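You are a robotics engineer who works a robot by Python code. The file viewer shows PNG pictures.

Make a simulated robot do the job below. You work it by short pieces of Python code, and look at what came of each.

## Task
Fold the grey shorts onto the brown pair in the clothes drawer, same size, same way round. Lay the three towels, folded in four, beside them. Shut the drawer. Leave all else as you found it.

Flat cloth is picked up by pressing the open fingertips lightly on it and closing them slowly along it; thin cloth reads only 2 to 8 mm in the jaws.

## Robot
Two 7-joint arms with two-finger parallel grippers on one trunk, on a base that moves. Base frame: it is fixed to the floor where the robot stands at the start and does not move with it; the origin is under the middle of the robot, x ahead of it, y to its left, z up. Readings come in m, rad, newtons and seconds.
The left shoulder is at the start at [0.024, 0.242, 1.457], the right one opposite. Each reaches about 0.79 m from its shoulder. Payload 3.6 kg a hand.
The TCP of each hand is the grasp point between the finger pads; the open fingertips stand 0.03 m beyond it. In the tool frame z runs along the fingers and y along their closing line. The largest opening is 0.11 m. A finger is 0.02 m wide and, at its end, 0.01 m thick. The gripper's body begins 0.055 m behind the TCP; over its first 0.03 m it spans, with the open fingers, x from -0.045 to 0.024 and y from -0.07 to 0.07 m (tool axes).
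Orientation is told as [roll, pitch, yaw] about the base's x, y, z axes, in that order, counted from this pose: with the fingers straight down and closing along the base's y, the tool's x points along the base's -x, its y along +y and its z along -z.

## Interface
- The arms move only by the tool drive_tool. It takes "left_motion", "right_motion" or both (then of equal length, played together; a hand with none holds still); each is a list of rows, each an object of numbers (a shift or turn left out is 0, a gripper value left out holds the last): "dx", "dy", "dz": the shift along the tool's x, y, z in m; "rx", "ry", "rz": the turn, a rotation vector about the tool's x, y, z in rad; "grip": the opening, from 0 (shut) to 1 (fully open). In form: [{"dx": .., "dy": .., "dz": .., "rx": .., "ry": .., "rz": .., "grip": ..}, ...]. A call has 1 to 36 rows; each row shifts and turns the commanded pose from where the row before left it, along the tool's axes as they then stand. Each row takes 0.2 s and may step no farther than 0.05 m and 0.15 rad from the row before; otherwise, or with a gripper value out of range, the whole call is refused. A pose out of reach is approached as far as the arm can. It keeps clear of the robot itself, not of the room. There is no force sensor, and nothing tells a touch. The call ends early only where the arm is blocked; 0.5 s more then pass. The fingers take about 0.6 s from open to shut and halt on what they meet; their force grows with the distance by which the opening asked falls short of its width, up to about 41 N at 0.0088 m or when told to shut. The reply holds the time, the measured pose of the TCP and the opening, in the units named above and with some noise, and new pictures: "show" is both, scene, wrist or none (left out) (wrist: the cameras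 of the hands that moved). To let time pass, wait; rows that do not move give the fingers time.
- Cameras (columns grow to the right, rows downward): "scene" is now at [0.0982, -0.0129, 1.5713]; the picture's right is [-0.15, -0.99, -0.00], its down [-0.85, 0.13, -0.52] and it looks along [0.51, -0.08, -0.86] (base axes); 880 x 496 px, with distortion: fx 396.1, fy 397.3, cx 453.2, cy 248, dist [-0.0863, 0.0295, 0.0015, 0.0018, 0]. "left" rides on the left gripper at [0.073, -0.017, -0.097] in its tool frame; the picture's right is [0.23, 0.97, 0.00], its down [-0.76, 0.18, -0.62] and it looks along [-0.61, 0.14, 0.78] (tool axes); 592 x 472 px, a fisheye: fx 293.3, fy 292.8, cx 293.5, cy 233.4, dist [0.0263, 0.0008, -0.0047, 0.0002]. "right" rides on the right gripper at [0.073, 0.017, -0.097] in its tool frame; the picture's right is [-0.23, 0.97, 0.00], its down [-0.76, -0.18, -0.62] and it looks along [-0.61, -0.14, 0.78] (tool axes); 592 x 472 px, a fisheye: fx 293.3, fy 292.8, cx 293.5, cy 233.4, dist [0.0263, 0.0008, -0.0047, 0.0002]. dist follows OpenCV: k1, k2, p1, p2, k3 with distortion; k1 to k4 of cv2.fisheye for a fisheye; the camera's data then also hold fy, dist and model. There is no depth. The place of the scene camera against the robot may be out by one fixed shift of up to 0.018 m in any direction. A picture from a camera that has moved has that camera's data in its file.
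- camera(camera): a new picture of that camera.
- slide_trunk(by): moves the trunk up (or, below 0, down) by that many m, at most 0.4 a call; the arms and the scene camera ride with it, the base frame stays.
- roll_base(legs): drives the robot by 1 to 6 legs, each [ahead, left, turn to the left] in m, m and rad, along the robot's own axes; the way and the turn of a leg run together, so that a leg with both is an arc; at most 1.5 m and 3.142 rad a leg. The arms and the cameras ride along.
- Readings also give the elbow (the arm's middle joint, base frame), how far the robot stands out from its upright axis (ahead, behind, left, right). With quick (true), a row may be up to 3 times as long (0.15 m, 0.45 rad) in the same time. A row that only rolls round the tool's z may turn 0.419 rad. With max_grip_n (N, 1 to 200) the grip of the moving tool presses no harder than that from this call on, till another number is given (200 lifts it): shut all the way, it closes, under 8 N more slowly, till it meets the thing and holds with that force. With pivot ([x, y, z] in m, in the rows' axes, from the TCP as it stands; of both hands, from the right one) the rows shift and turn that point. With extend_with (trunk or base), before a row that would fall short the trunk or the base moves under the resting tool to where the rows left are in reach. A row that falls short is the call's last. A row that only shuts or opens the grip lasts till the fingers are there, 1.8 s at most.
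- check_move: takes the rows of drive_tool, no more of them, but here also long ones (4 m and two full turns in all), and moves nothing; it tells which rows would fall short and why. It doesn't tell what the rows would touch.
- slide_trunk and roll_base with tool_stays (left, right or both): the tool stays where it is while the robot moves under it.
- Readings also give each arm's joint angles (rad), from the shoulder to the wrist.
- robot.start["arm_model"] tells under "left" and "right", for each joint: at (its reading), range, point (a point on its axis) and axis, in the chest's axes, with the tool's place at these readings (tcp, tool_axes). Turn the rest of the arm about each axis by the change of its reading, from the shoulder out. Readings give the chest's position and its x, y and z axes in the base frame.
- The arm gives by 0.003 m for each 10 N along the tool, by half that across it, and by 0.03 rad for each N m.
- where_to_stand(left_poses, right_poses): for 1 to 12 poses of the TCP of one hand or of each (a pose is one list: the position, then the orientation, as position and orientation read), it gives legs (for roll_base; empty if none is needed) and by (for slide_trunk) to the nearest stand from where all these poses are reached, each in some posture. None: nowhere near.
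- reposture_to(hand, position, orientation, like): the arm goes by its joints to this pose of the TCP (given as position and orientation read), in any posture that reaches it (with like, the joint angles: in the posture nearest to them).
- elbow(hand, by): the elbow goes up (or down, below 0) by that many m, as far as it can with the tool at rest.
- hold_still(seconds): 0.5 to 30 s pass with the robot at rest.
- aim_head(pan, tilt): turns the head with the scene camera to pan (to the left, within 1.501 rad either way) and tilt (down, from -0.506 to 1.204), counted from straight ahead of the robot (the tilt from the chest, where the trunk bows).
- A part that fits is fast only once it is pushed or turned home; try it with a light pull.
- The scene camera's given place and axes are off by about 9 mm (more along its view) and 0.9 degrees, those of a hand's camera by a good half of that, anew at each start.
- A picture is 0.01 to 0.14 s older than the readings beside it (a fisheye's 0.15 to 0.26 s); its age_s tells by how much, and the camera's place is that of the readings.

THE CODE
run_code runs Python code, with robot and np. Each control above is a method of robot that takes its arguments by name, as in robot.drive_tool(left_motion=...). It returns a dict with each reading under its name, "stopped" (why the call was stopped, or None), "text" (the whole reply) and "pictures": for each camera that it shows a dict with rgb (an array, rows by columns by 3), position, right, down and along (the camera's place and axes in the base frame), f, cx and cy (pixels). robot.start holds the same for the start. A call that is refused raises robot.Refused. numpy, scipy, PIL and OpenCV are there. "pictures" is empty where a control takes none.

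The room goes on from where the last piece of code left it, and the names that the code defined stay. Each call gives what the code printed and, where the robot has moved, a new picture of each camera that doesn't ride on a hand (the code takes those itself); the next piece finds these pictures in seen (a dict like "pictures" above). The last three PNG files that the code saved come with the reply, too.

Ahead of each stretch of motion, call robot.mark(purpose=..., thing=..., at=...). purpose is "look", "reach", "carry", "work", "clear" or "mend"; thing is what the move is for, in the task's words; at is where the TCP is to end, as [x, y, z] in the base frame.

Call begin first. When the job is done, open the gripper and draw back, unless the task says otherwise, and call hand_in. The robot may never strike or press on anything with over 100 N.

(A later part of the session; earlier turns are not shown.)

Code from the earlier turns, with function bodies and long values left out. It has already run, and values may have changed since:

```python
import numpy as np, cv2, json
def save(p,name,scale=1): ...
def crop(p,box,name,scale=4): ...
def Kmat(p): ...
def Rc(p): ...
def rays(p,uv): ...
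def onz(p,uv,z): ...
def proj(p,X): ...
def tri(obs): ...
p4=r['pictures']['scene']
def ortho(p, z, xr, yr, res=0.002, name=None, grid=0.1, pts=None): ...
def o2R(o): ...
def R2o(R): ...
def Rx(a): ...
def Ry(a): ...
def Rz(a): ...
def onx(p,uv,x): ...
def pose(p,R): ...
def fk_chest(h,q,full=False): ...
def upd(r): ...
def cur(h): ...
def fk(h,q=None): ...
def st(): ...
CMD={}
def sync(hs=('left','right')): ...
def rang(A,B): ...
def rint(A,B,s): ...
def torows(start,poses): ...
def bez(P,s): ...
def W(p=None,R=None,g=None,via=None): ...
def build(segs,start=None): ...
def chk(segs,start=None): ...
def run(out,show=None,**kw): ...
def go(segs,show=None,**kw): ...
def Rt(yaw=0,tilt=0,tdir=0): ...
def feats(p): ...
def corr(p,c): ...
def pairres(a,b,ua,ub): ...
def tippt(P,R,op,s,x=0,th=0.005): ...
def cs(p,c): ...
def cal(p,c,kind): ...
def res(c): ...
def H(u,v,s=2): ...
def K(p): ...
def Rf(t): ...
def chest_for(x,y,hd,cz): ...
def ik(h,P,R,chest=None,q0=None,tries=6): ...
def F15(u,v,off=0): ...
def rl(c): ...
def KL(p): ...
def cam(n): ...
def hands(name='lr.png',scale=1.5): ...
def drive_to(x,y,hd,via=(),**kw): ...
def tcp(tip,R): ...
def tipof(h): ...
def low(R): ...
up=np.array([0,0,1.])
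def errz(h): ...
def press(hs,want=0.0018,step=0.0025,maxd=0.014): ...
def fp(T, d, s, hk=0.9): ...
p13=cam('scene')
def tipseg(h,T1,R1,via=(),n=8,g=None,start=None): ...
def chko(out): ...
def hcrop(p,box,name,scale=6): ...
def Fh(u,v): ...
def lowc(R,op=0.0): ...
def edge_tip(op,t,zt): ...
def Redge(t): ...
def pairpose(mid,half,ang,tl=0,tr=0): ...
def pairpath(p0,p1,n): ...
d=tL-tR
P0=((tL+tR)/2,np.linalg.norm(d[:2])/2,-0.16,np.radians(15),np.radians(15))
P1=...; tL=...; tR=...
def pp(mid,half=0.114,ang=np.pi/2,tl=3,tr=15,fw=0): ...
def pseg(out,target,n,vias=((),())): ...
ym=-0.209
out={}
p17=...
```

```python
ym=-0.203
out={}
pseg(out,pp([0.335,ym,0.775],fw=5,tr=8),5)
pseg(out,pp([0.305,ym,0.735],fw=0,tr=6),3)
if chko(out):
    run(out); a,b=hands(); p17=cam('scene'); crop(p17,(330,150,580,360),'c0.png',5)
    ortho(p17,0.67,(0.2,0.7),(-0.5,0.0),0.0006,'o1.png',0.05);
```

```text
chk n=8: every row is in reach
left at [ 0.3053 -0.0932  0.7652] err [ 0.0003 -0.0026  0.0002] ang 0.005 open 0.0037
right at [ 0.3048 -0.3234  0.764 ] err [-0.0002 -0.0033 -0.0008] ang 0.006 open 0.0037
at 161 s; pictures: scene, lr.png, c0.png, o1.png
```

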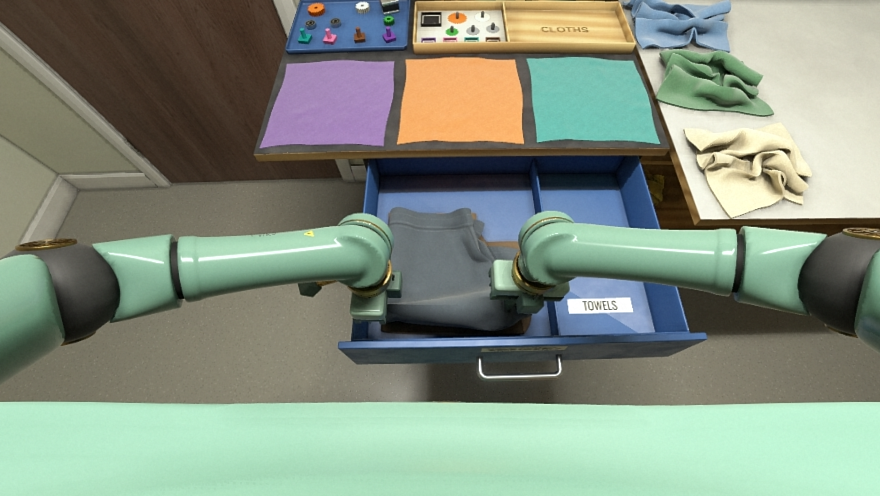

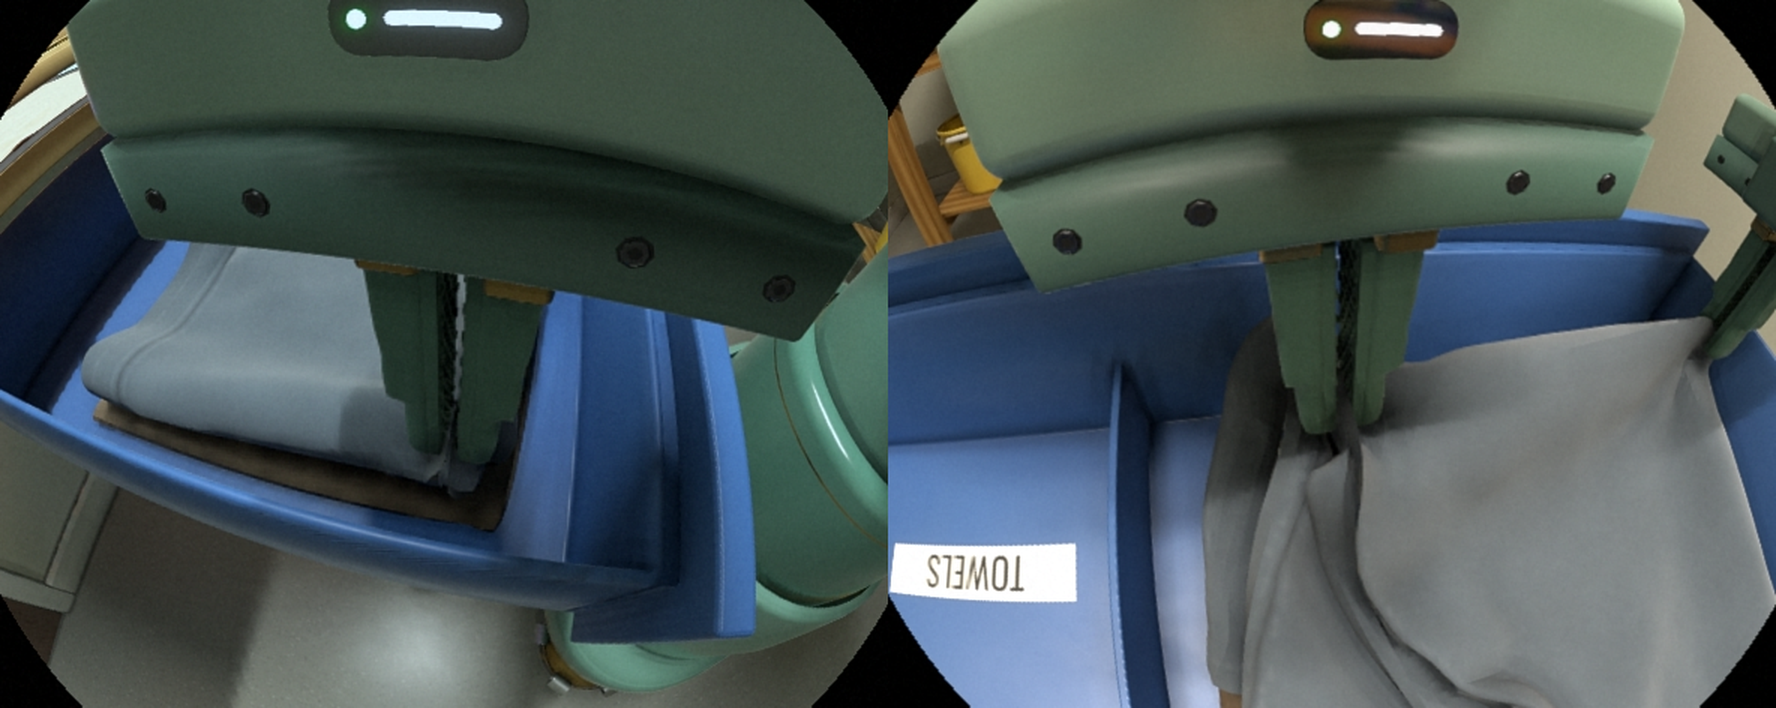

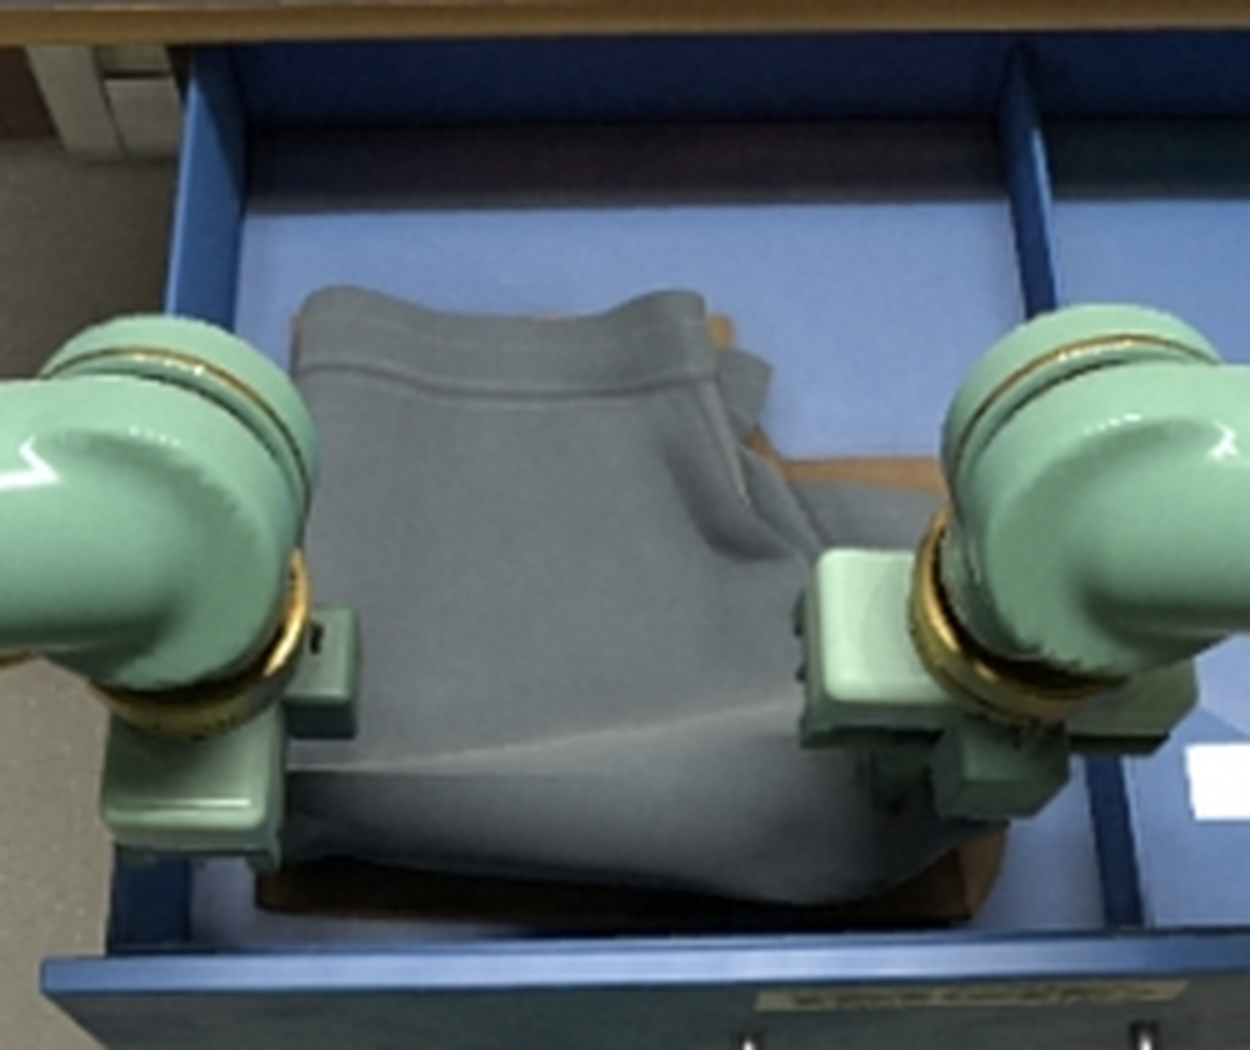

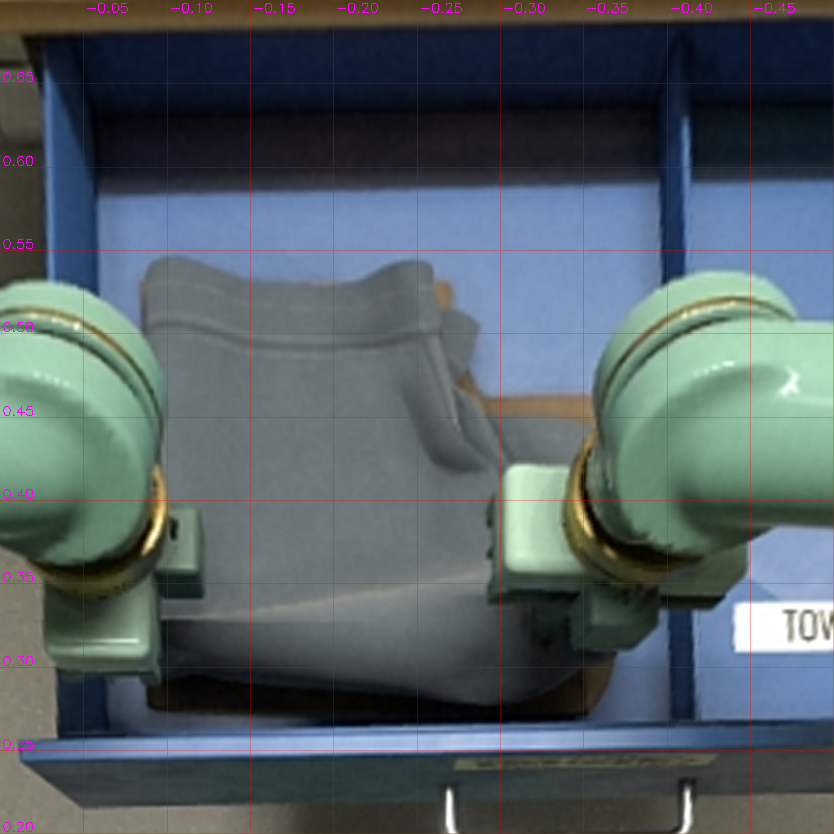

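```python
out={}
(l,r_)=pp([0.287,ym,0.699],fw=0,tr=4,tl=2,half=0.115)
pseg(out,(l,(r_[0]+[0.003,0,0],r_[1])),4)
if chko(out):
    run(out)
    robot.mark(purpose="clear",thing="grey shorts",at=[0.30,-0.05,0.90])
    go([dict(left=W(g=0.24),right=W(g=0.3),n=2),dict(left=W(),right=W())])
    pL,pR=CMD['left'][0],CMD['right'][0]
    go([dict(left=W(pL+0.05*up),right=W(pR+0.05*up),v=0.025),dict(left=W([0.33,0.02,0.93],via=[pL+0.15*up]),right=W([0.33,-0.45,0.93],via=[pR+0.15*up]))])
    a,b=hands(); p17=cam('scene'); crop(p17,(330,150,580,360),'c0.png',5)
    ortho(p17,0.67,(0.2,0.7),(-0.5,0.0),0.0006,'o1.png',0.05);
```

```text
chk n=4: every row is in reach
left at [ 0.2871 -0.0926  0.73  ] err [ 0.0001 -0.0036  0.001 ] ang 0.008 open 0.0037
right at [ 0.2898 -0.3228  0.7283] err [-0.0002 -0.0027 -0.0006] ang 0.007 open 0.0037
left at [ 0.2873 -0.0913  0.7296] err [ 0.0003 -0.0023  0.0006] ang 0.008 open 0.0266
right at [ 0.2899 -0.3237  0.7291] err [-0.0001 -0.0036  0.0002] ang 0.006 open 0.0333
left at [0.3298 0.0162 0.9315] err [-0.0002 -0.0038  0.0015] ang 0.008 open 0.0266
right at [ 0.3298 -0.4537  0.9293] err [-0.0002 -0.0037 -0.0007] ang 0.007 open 0.0333
at 166 s; pictures: scene, lr.png, c0.png, o1.png
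```

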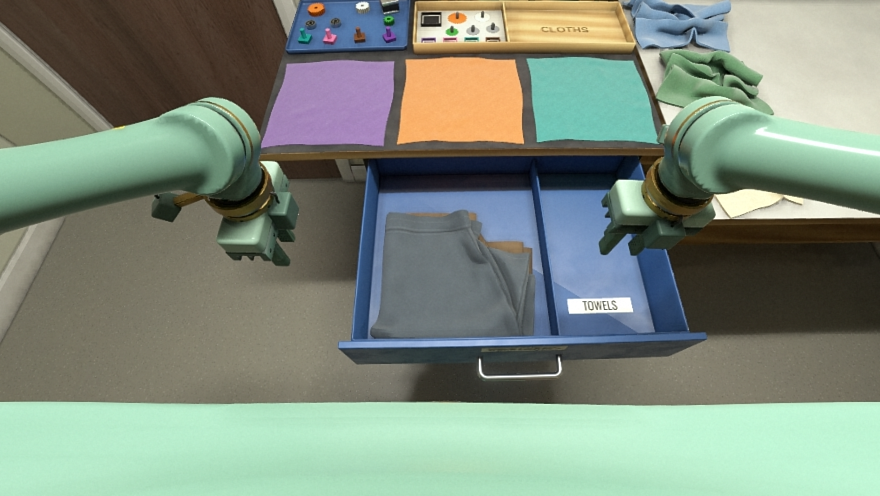

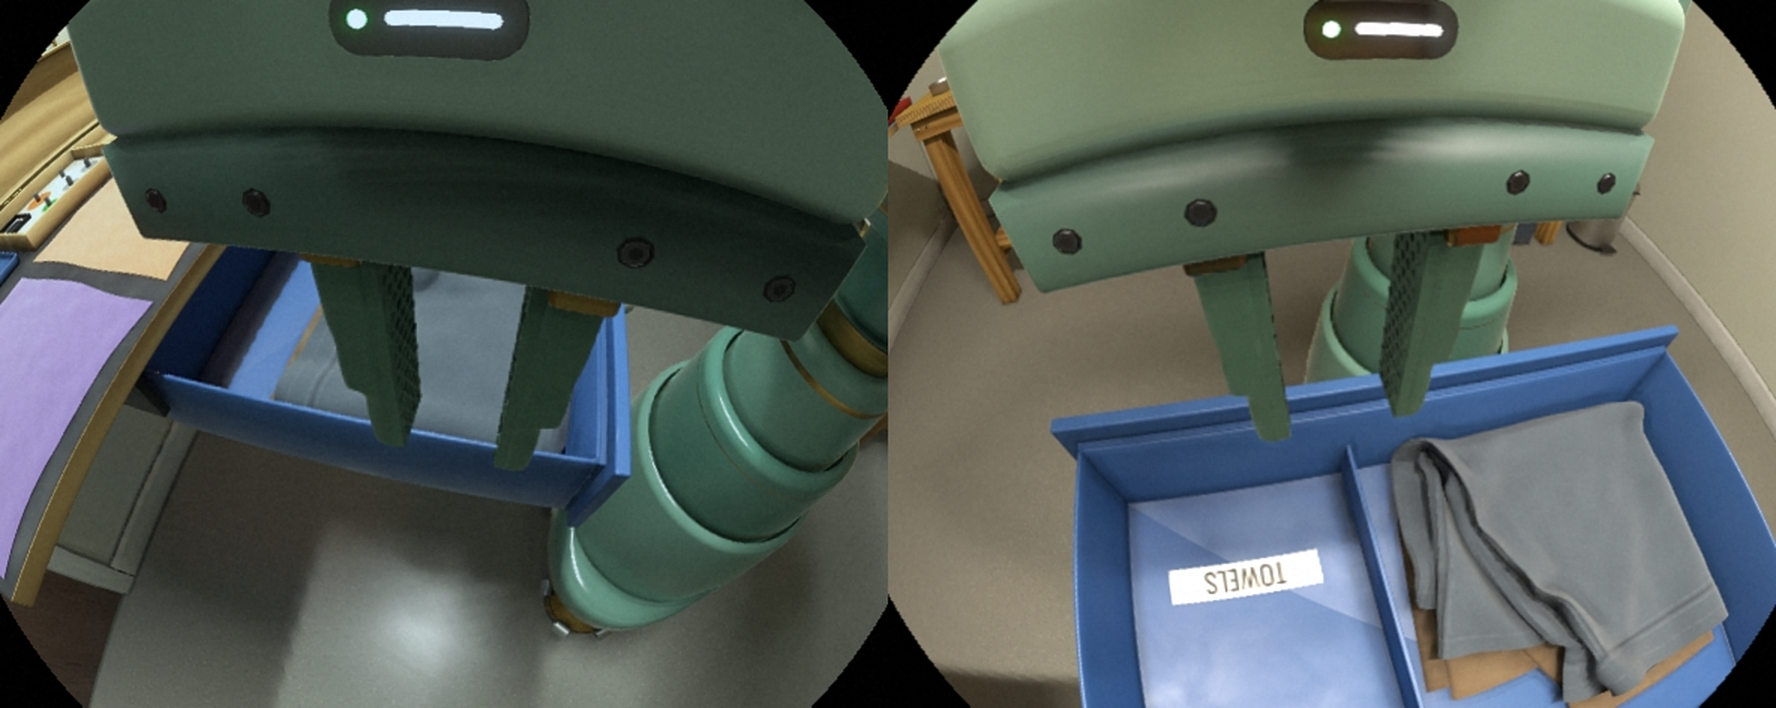

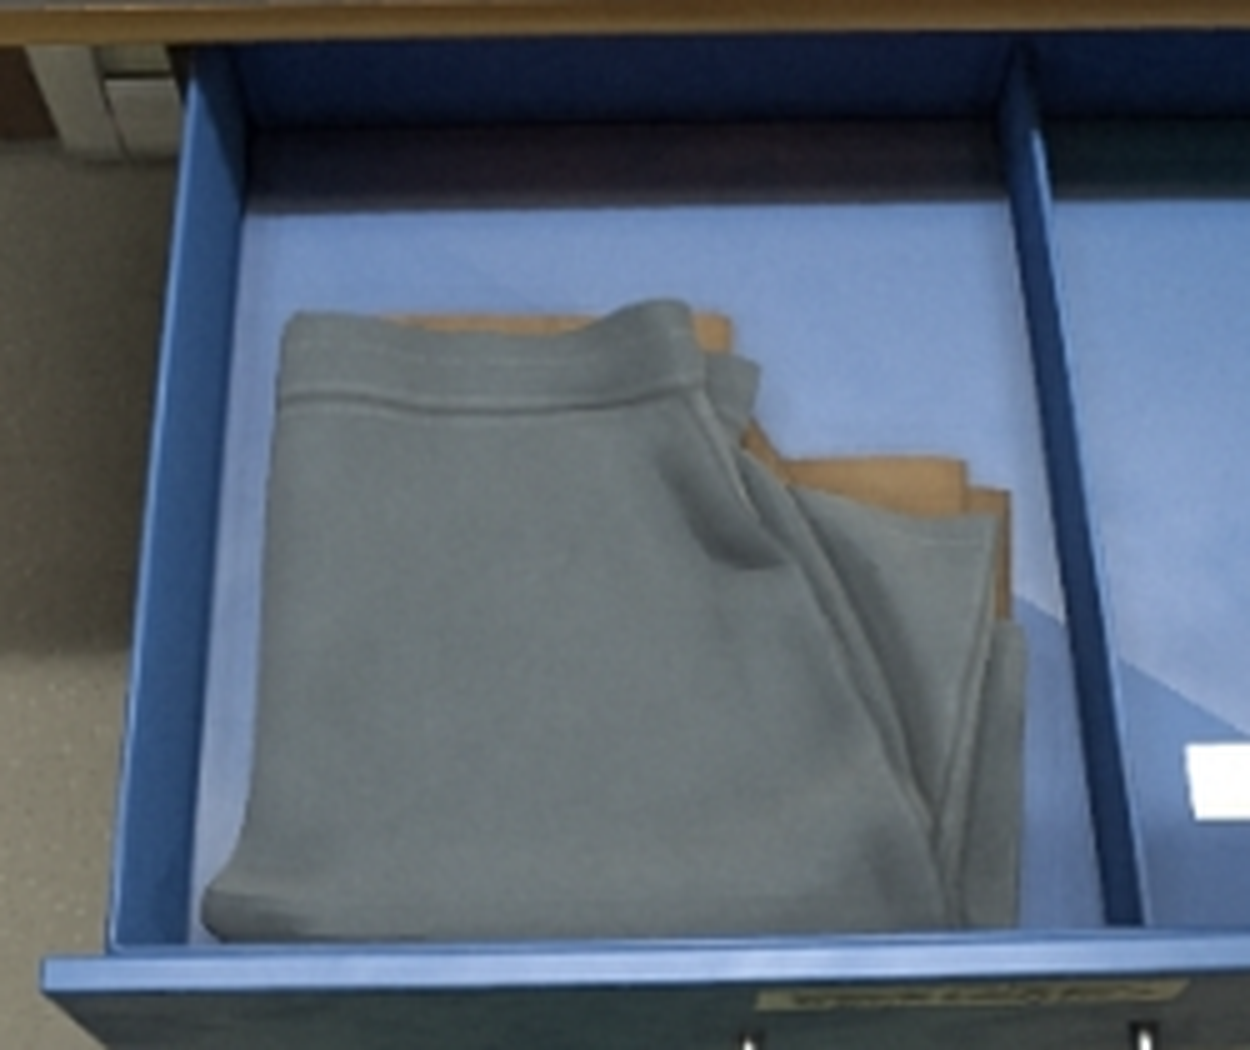

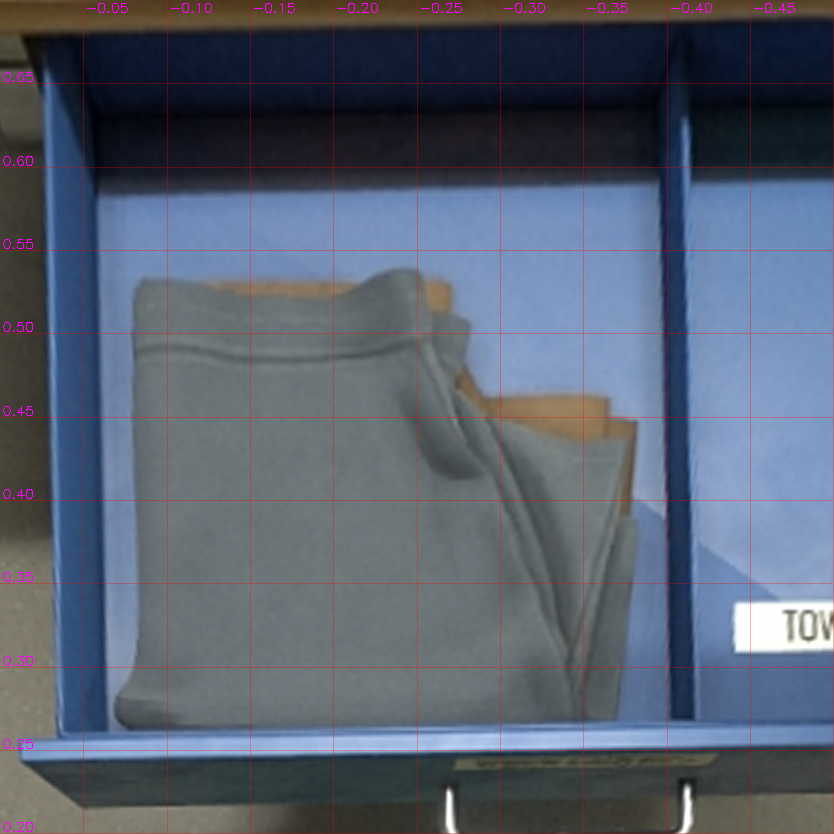

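```python
hcrop(b,(320,250,580,472),'c0.png',5)
def S17(u,v): return (330+u/5-.5,150+v/5-.5)
print('front-left corner',tri([(p17,S17(208,890)),(b,F15(1641,405,888))]))
print('waist left corner',tri([(p17,S17(293,316)),(b,F15(1727,617,888))]))
print('hem corner',tri([(p17,S17(996,514)),(b,F15(1438,657,888))]))
print('waist right',tri([(p17,S17(690,304)),(b,F15(1620,694,888))]))
ortho(b,0.68,(0.2,0.7),(-0.5,0.0),0.0006,'o1.png',0.05);
```

```text
front-left corner (array([ 0.2715, -0.078 ,  0.7006]), [array([0.6, 1. ]), array([-1.1, -0.5])])
waist left corner (array([ 0.5183, -0.0876,  0.6897]), [array([0. , 0.2]), array([-0.2, -0.1])])
hem corner (array([ 0.4309, -0.3752,  0.6787]), [array([0.8, 0.9]), array([-1.7, -1. ])])
waist right (array([ 0.5141, -0.252 ,  0.7047]), [array([0.1, 0.4]), array([-0.5, -0.3])])
at 166 s; pictures: c0.png, o1.png
```

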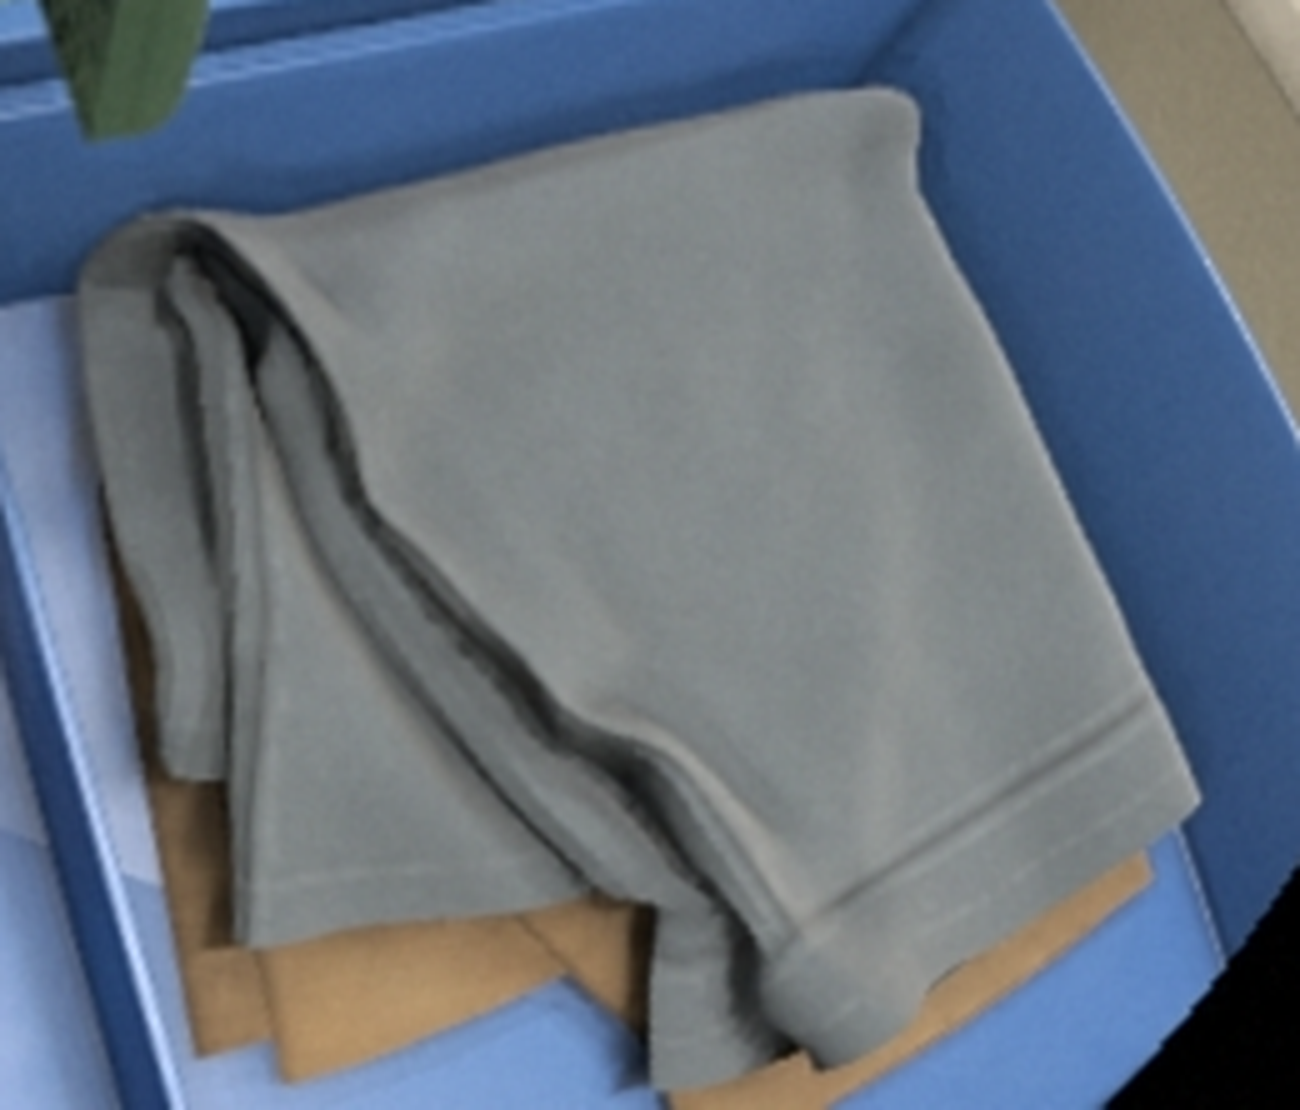

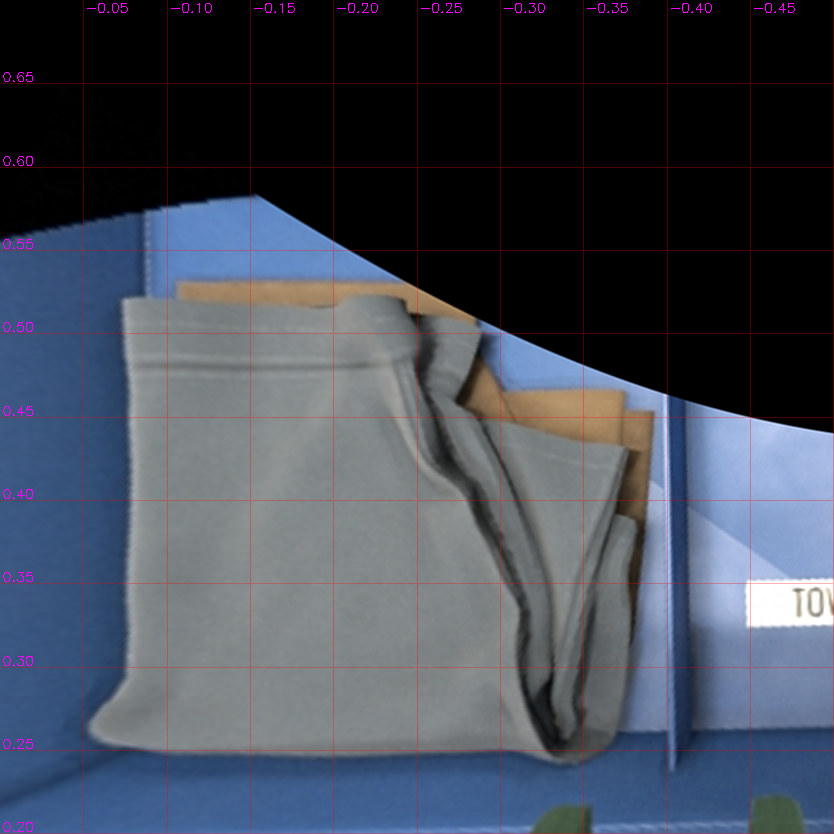

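```python
robot.mark(purpose="reach",thing="cream towel",at=[0.48,-0.74,0.83])
drive_to(0.07,-0.90,0.0,via=[(-0.05,-0.68,0.0)]); st()
r=upd(robot.aim_head(pan=0.12,tilt=0.85))
p18=cam('scene'); save(p18,'s.png',2); a,b=hands()
ortho(p18,0.80,(0.4,1.2),(-1.1,-0.55),0.0007,'o1.png',0.05);
```

```text
[] base [0.0713, -0.9003, -0.0]
left [ 0.4349 -0.6707  0.9312] [ 0.004  0.04  -1.583] open 0.0266 q [ 1.    0.9  -1.44  2.02  1.58 -1.74  0.1 ] elb [ 0.29 -0.43  1.18]
right [ 0.4319 -1.1402  0.9286] [-0.07   0.004  3.14 ] open 0.0333 q [ 1.07  0.98 -1.52  2.02  1.56 -1.51 -1.62] elb [ 0.28 -1.38  1.2 ]
t 171.2 base [0.0713, -0.9003, -0.0] chest [0.0945, -0.9, 1.3049] [0.998, -0.0051, -0.0631] out [0.46, 0.32, 0.53, 0.55] trunk [-0.418, 0.345]
at 172 s; pictures: scene, s.png, lr.png, o1.png
```

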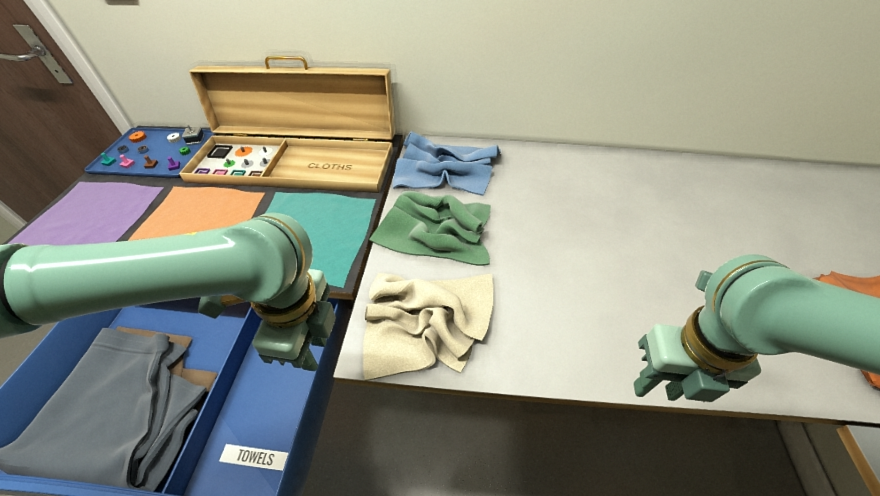

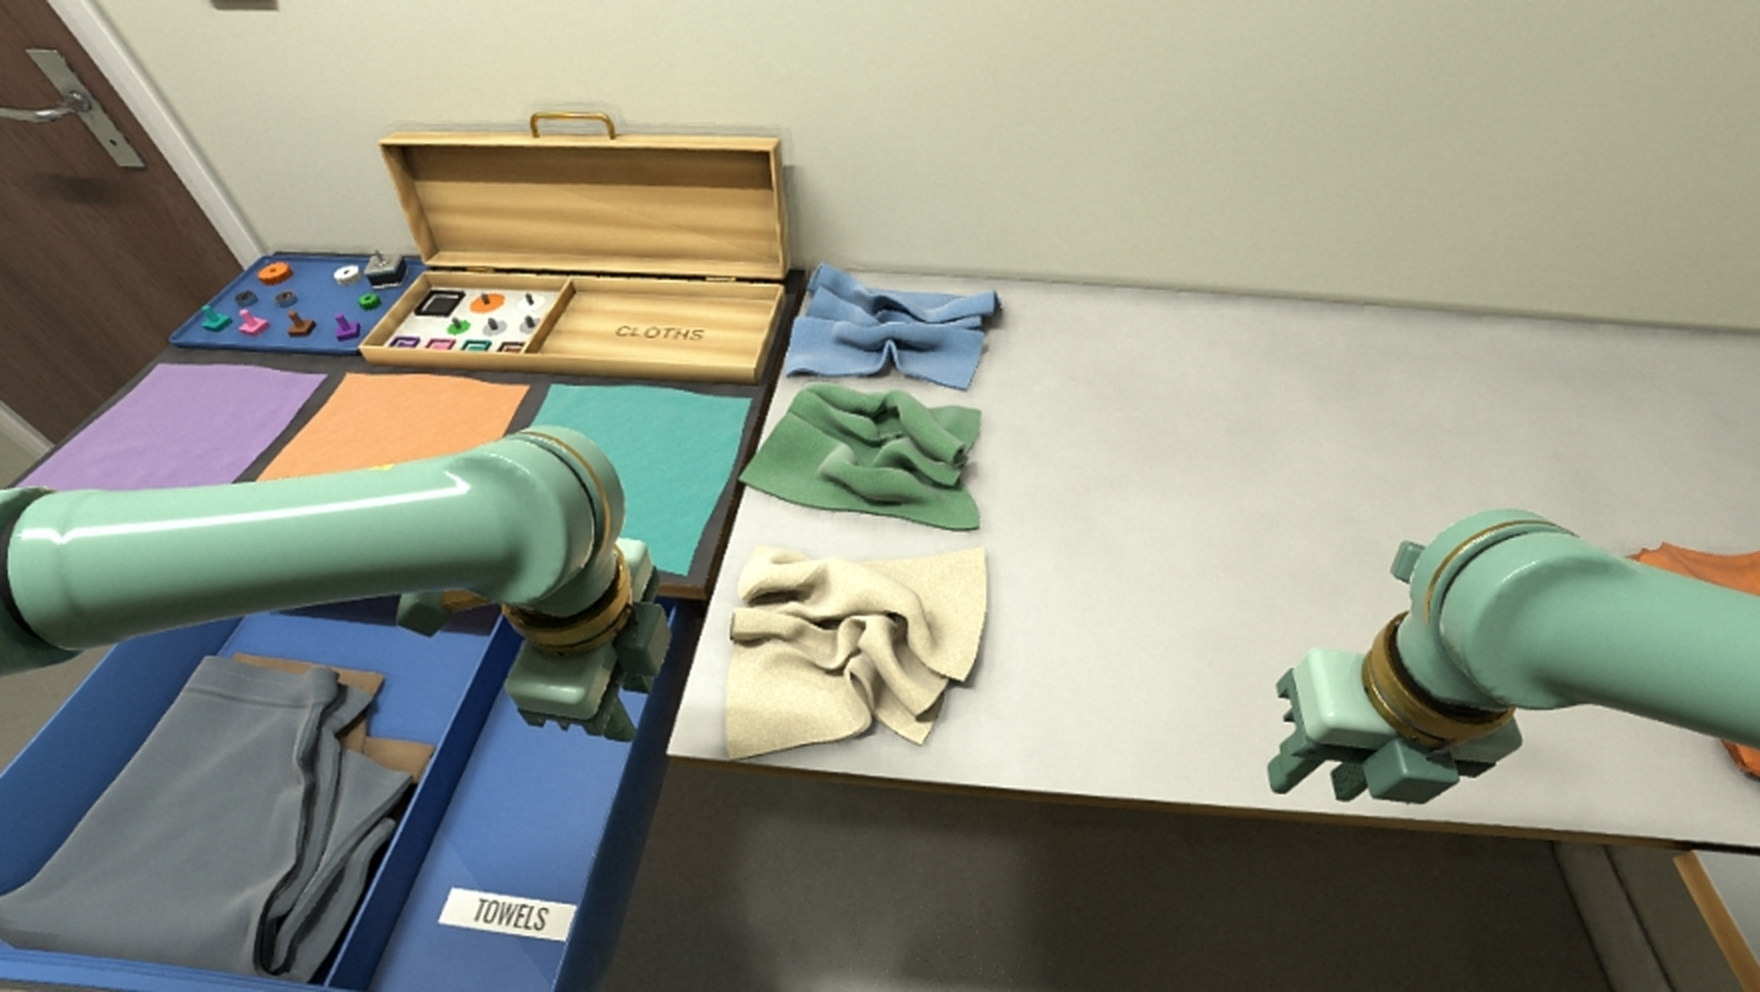

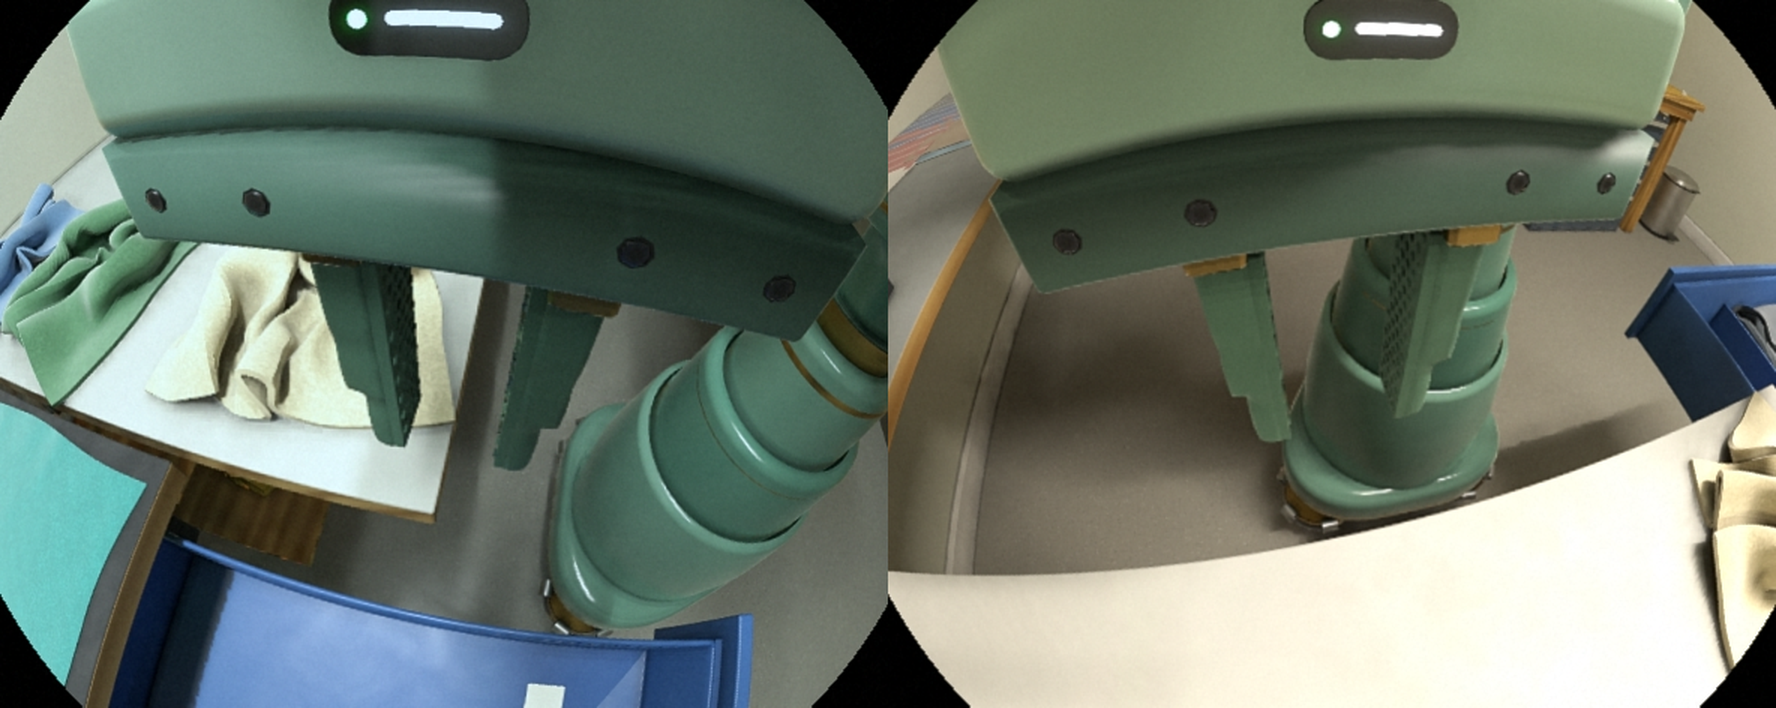

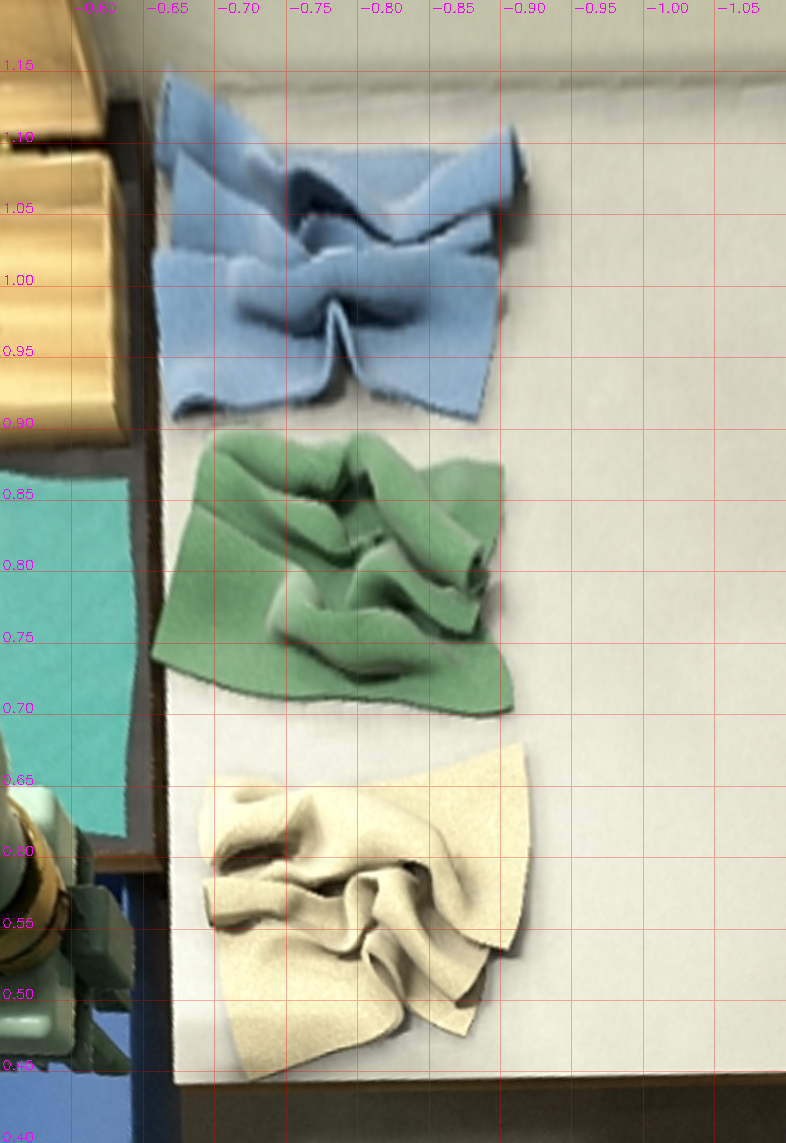

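```python
crop(p18,(350,262,510,390),'c0.png',8)
crop(p13,(55,250,285,445),'c1.png',6)
print('NR',tri([(p18,H(922,744)),(p13,H(415,791)),(K(p4),H(1345,398))]))
print('NL',tri([(p18,H(731,758)),(p13,H(135,866)),(K(p4),H(1276,450))]))
print('FR',tri([(p18,H(984,547)),(p13,H(538,521))]))
print('r1',tri([(p18,H(965,681)),(p13,H(472,693))]))
print('r2',tri([(p18,H(920,716)),(p13,H(403,752))]))
```

```text
NR (array([ 0.4763, -0.8759,  0.7951]), [array([0.1, 0.9]), array([-0.2, -0.2]), array([-0.2, -0.3])])
NL (array([ 0.445 , -0.7252,  0.7992]), [array([0.3, 0.4]), array([-0.4, -0.4]), array([-0.1,  0. ])])
FR (array([ 0.6813, -0.9151,  0.7991]), [array([-0.1,  0.3]), array([ 0. , -0.4])])
r1 (array([ 0.5294, -0.9062,  0.8126]), [array([ 0. , -0.1]), array([-0. ,  0.1])])
r2 (array([ 0.4938, -0.8721,  0.8121]), [array([-0. ,  0.1]), array([ 0. , -0.1])])
at 172 s; pictures: c0.png, c1.png
```

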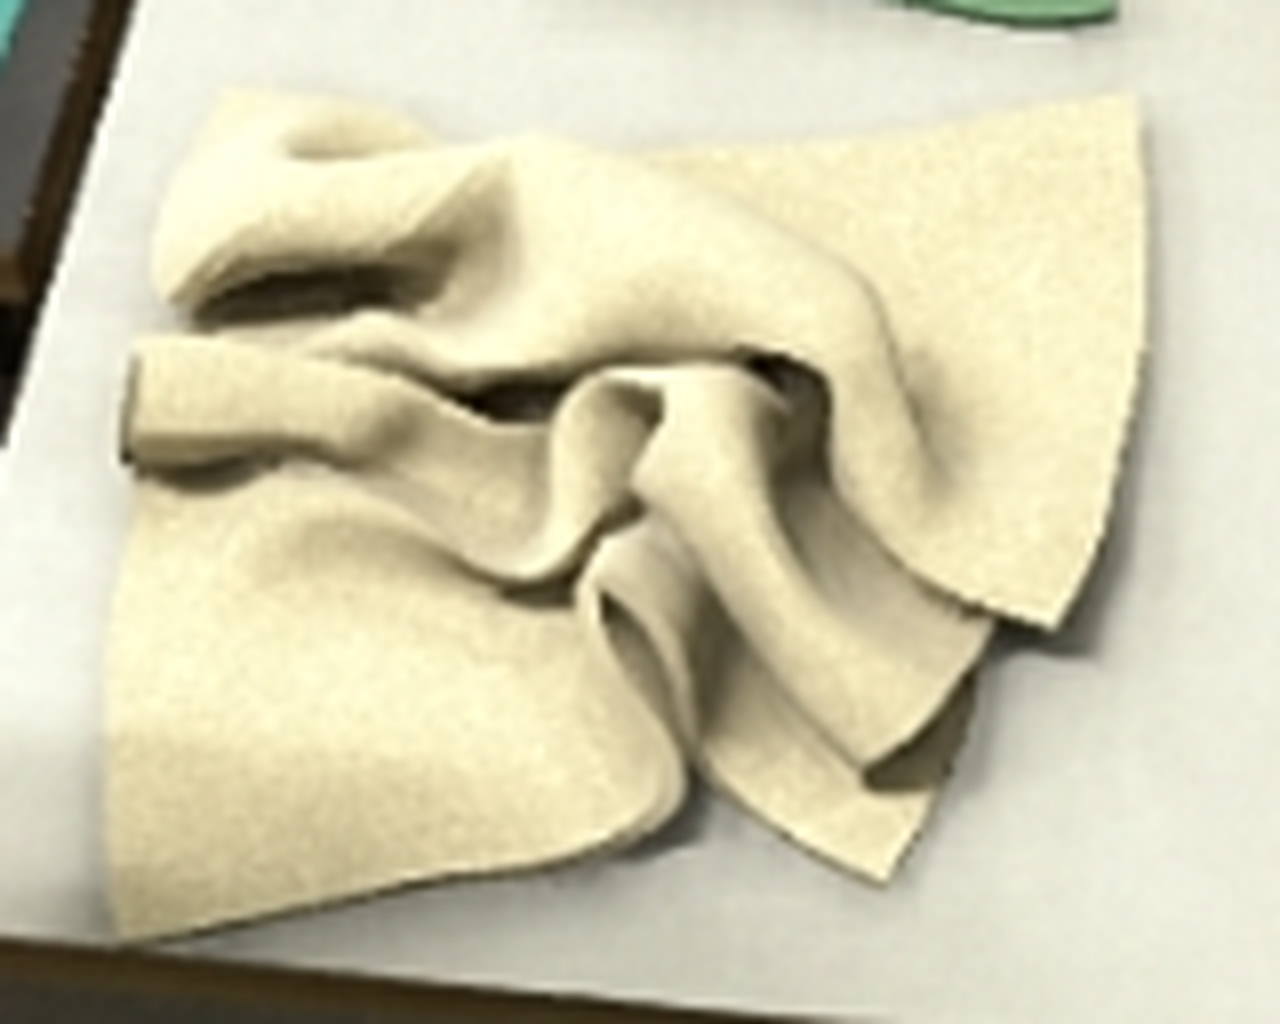

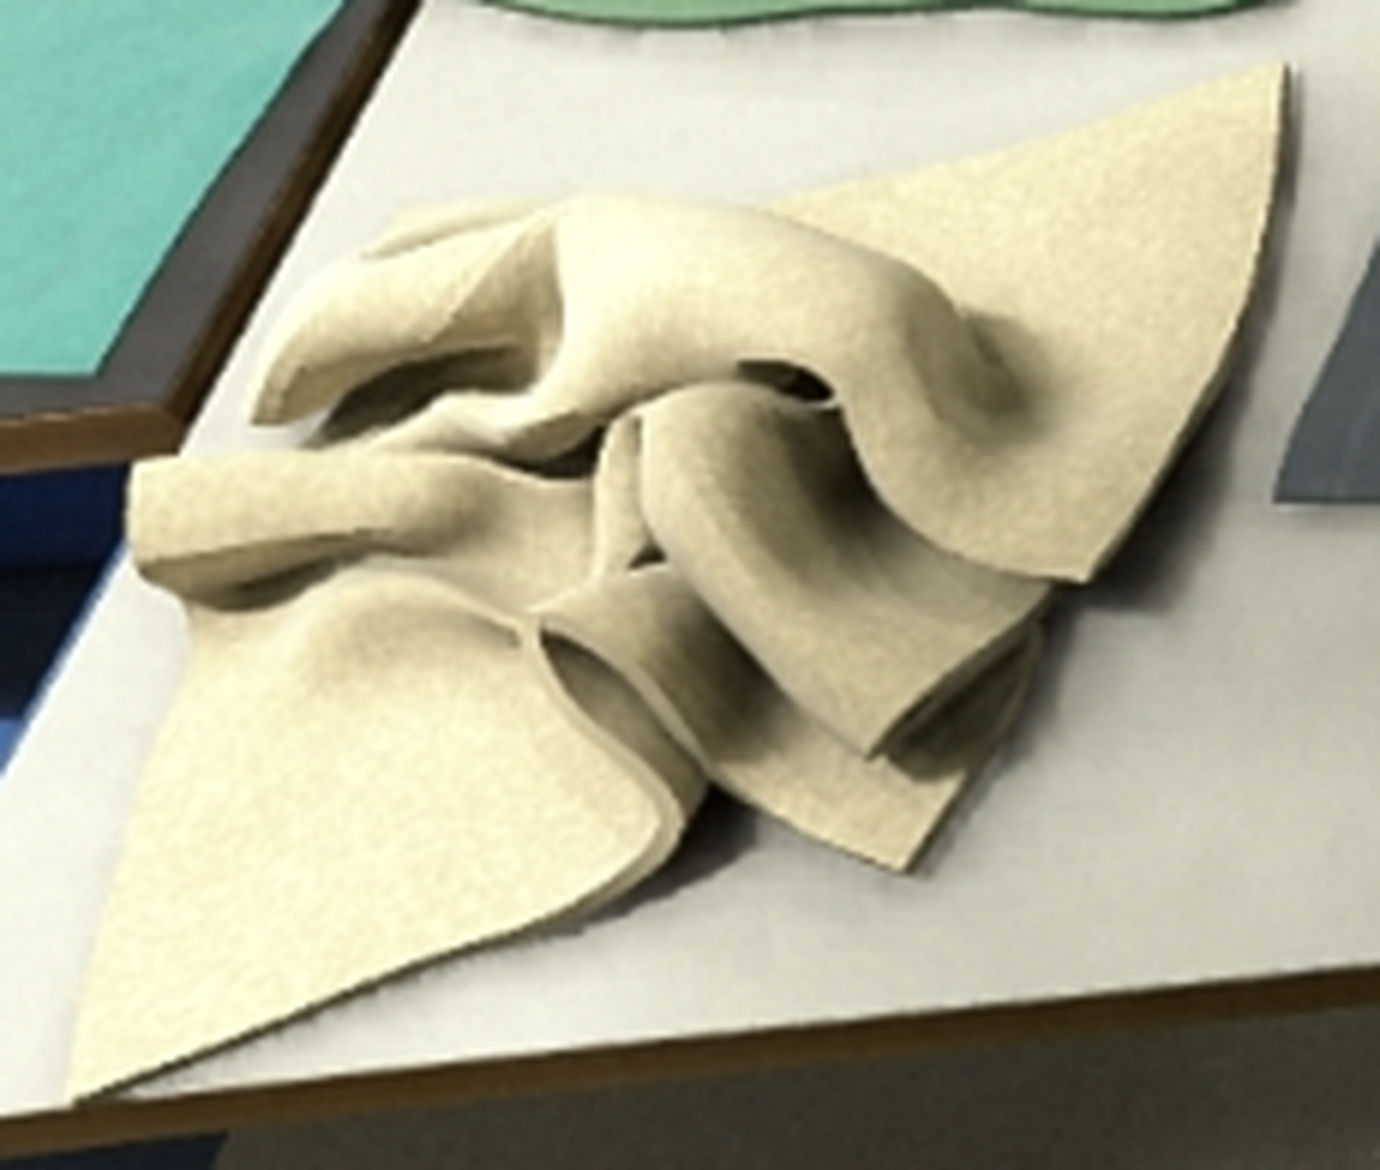

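```python
print('FL',tri([(p18,H(756,546)),(a,F15(146,391))]))
robot.mark(purpose="reach",thing="cream towel, far corners",at=[0.63,-0.715,0.835])
drive_to(0.17,-0.90,0.0)
RLc=Rt(0.0,np.radians(15),0.0); RRc=Rt(0.12,np.radians(15),0.12)
TL=np.array([0.640,-0.718,0.804+low(RLc)]); TR=np.array([0.658,-0.895,0.801+low(RRc)])
out=dict(left=tipseg('left',TL+0.055*up,RLc,[[0.60,-0.70,0.92]],22,g=0.38),right=tipseg('right',TR+0.045*up,RRc,[[0.62,-0.98,0.92]],22,g=0.40))
o2={h:out[h]+[(out[h][-1][0]-0.05*up,out[h][-1][1],None)] for h in out}
if chko(o2):
    for h,g in(('left',0.38),('right',0.40)): out[h]=[(p,R,g if i==3 else None) for i,(p,R,_) in enumerate(out[h])]
    run(out); a,b=hands(); st()
    ortho(a,0.802,(0.55,0.75),(-0.82,-0.62),0.0003,'o1.png',0.02,pts=[TL]);
    ortho(b,0.802,(0.55,0.75),(-1.0,-0.8),0.0003,'o2.png',0.02,pts=[TR]);
```

```text
FL (array([ 0.66  , -0.6936,  0.796 ]), [array([-0. , -0.1]), array([-0.2, -0. ])])
[] base [0.1716, -0.8998, -0.003]
chk n=23: every row is in reach
left at [ 0.6322 -0.7175  0.8914] err [-0.      0.0005  0.0008] ang 0.005 open 0.0414
right at [ 0.6497 -0.8958  0.8782] err [-0.0006  0.0001  0.0006] ang 0.003 open 0.0444
left [ 0.6322 -0.7175  0.8914] [-0.002 -0.26   0.005] open 0.0414 q [ 0.89  0.66 -1.31  1.71  1.2  -1.55  1.53] elb [ 0.41 -0.49  1.13]
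right [ 0.6497 -0.8958  0.8782] [-0.003 -0.263  0.12 ] open 0.0444 q [ 0.94  0.11 -1.36  1.28  1.12 -1.6   1.52] elb [ 0.46 -1.15  1.11]
t 179.4 base [0.1714, -0.8998, -0.003] chest [0.1941, -0.8996, 1.305] [0.998, -0.0035, -0.0628] out [0.51, 0.31, 0.48, 0.32] trunk [-0.418, 0.345]
at 179 s; pictures: scene, lr.png, o1.png, o2.png
```

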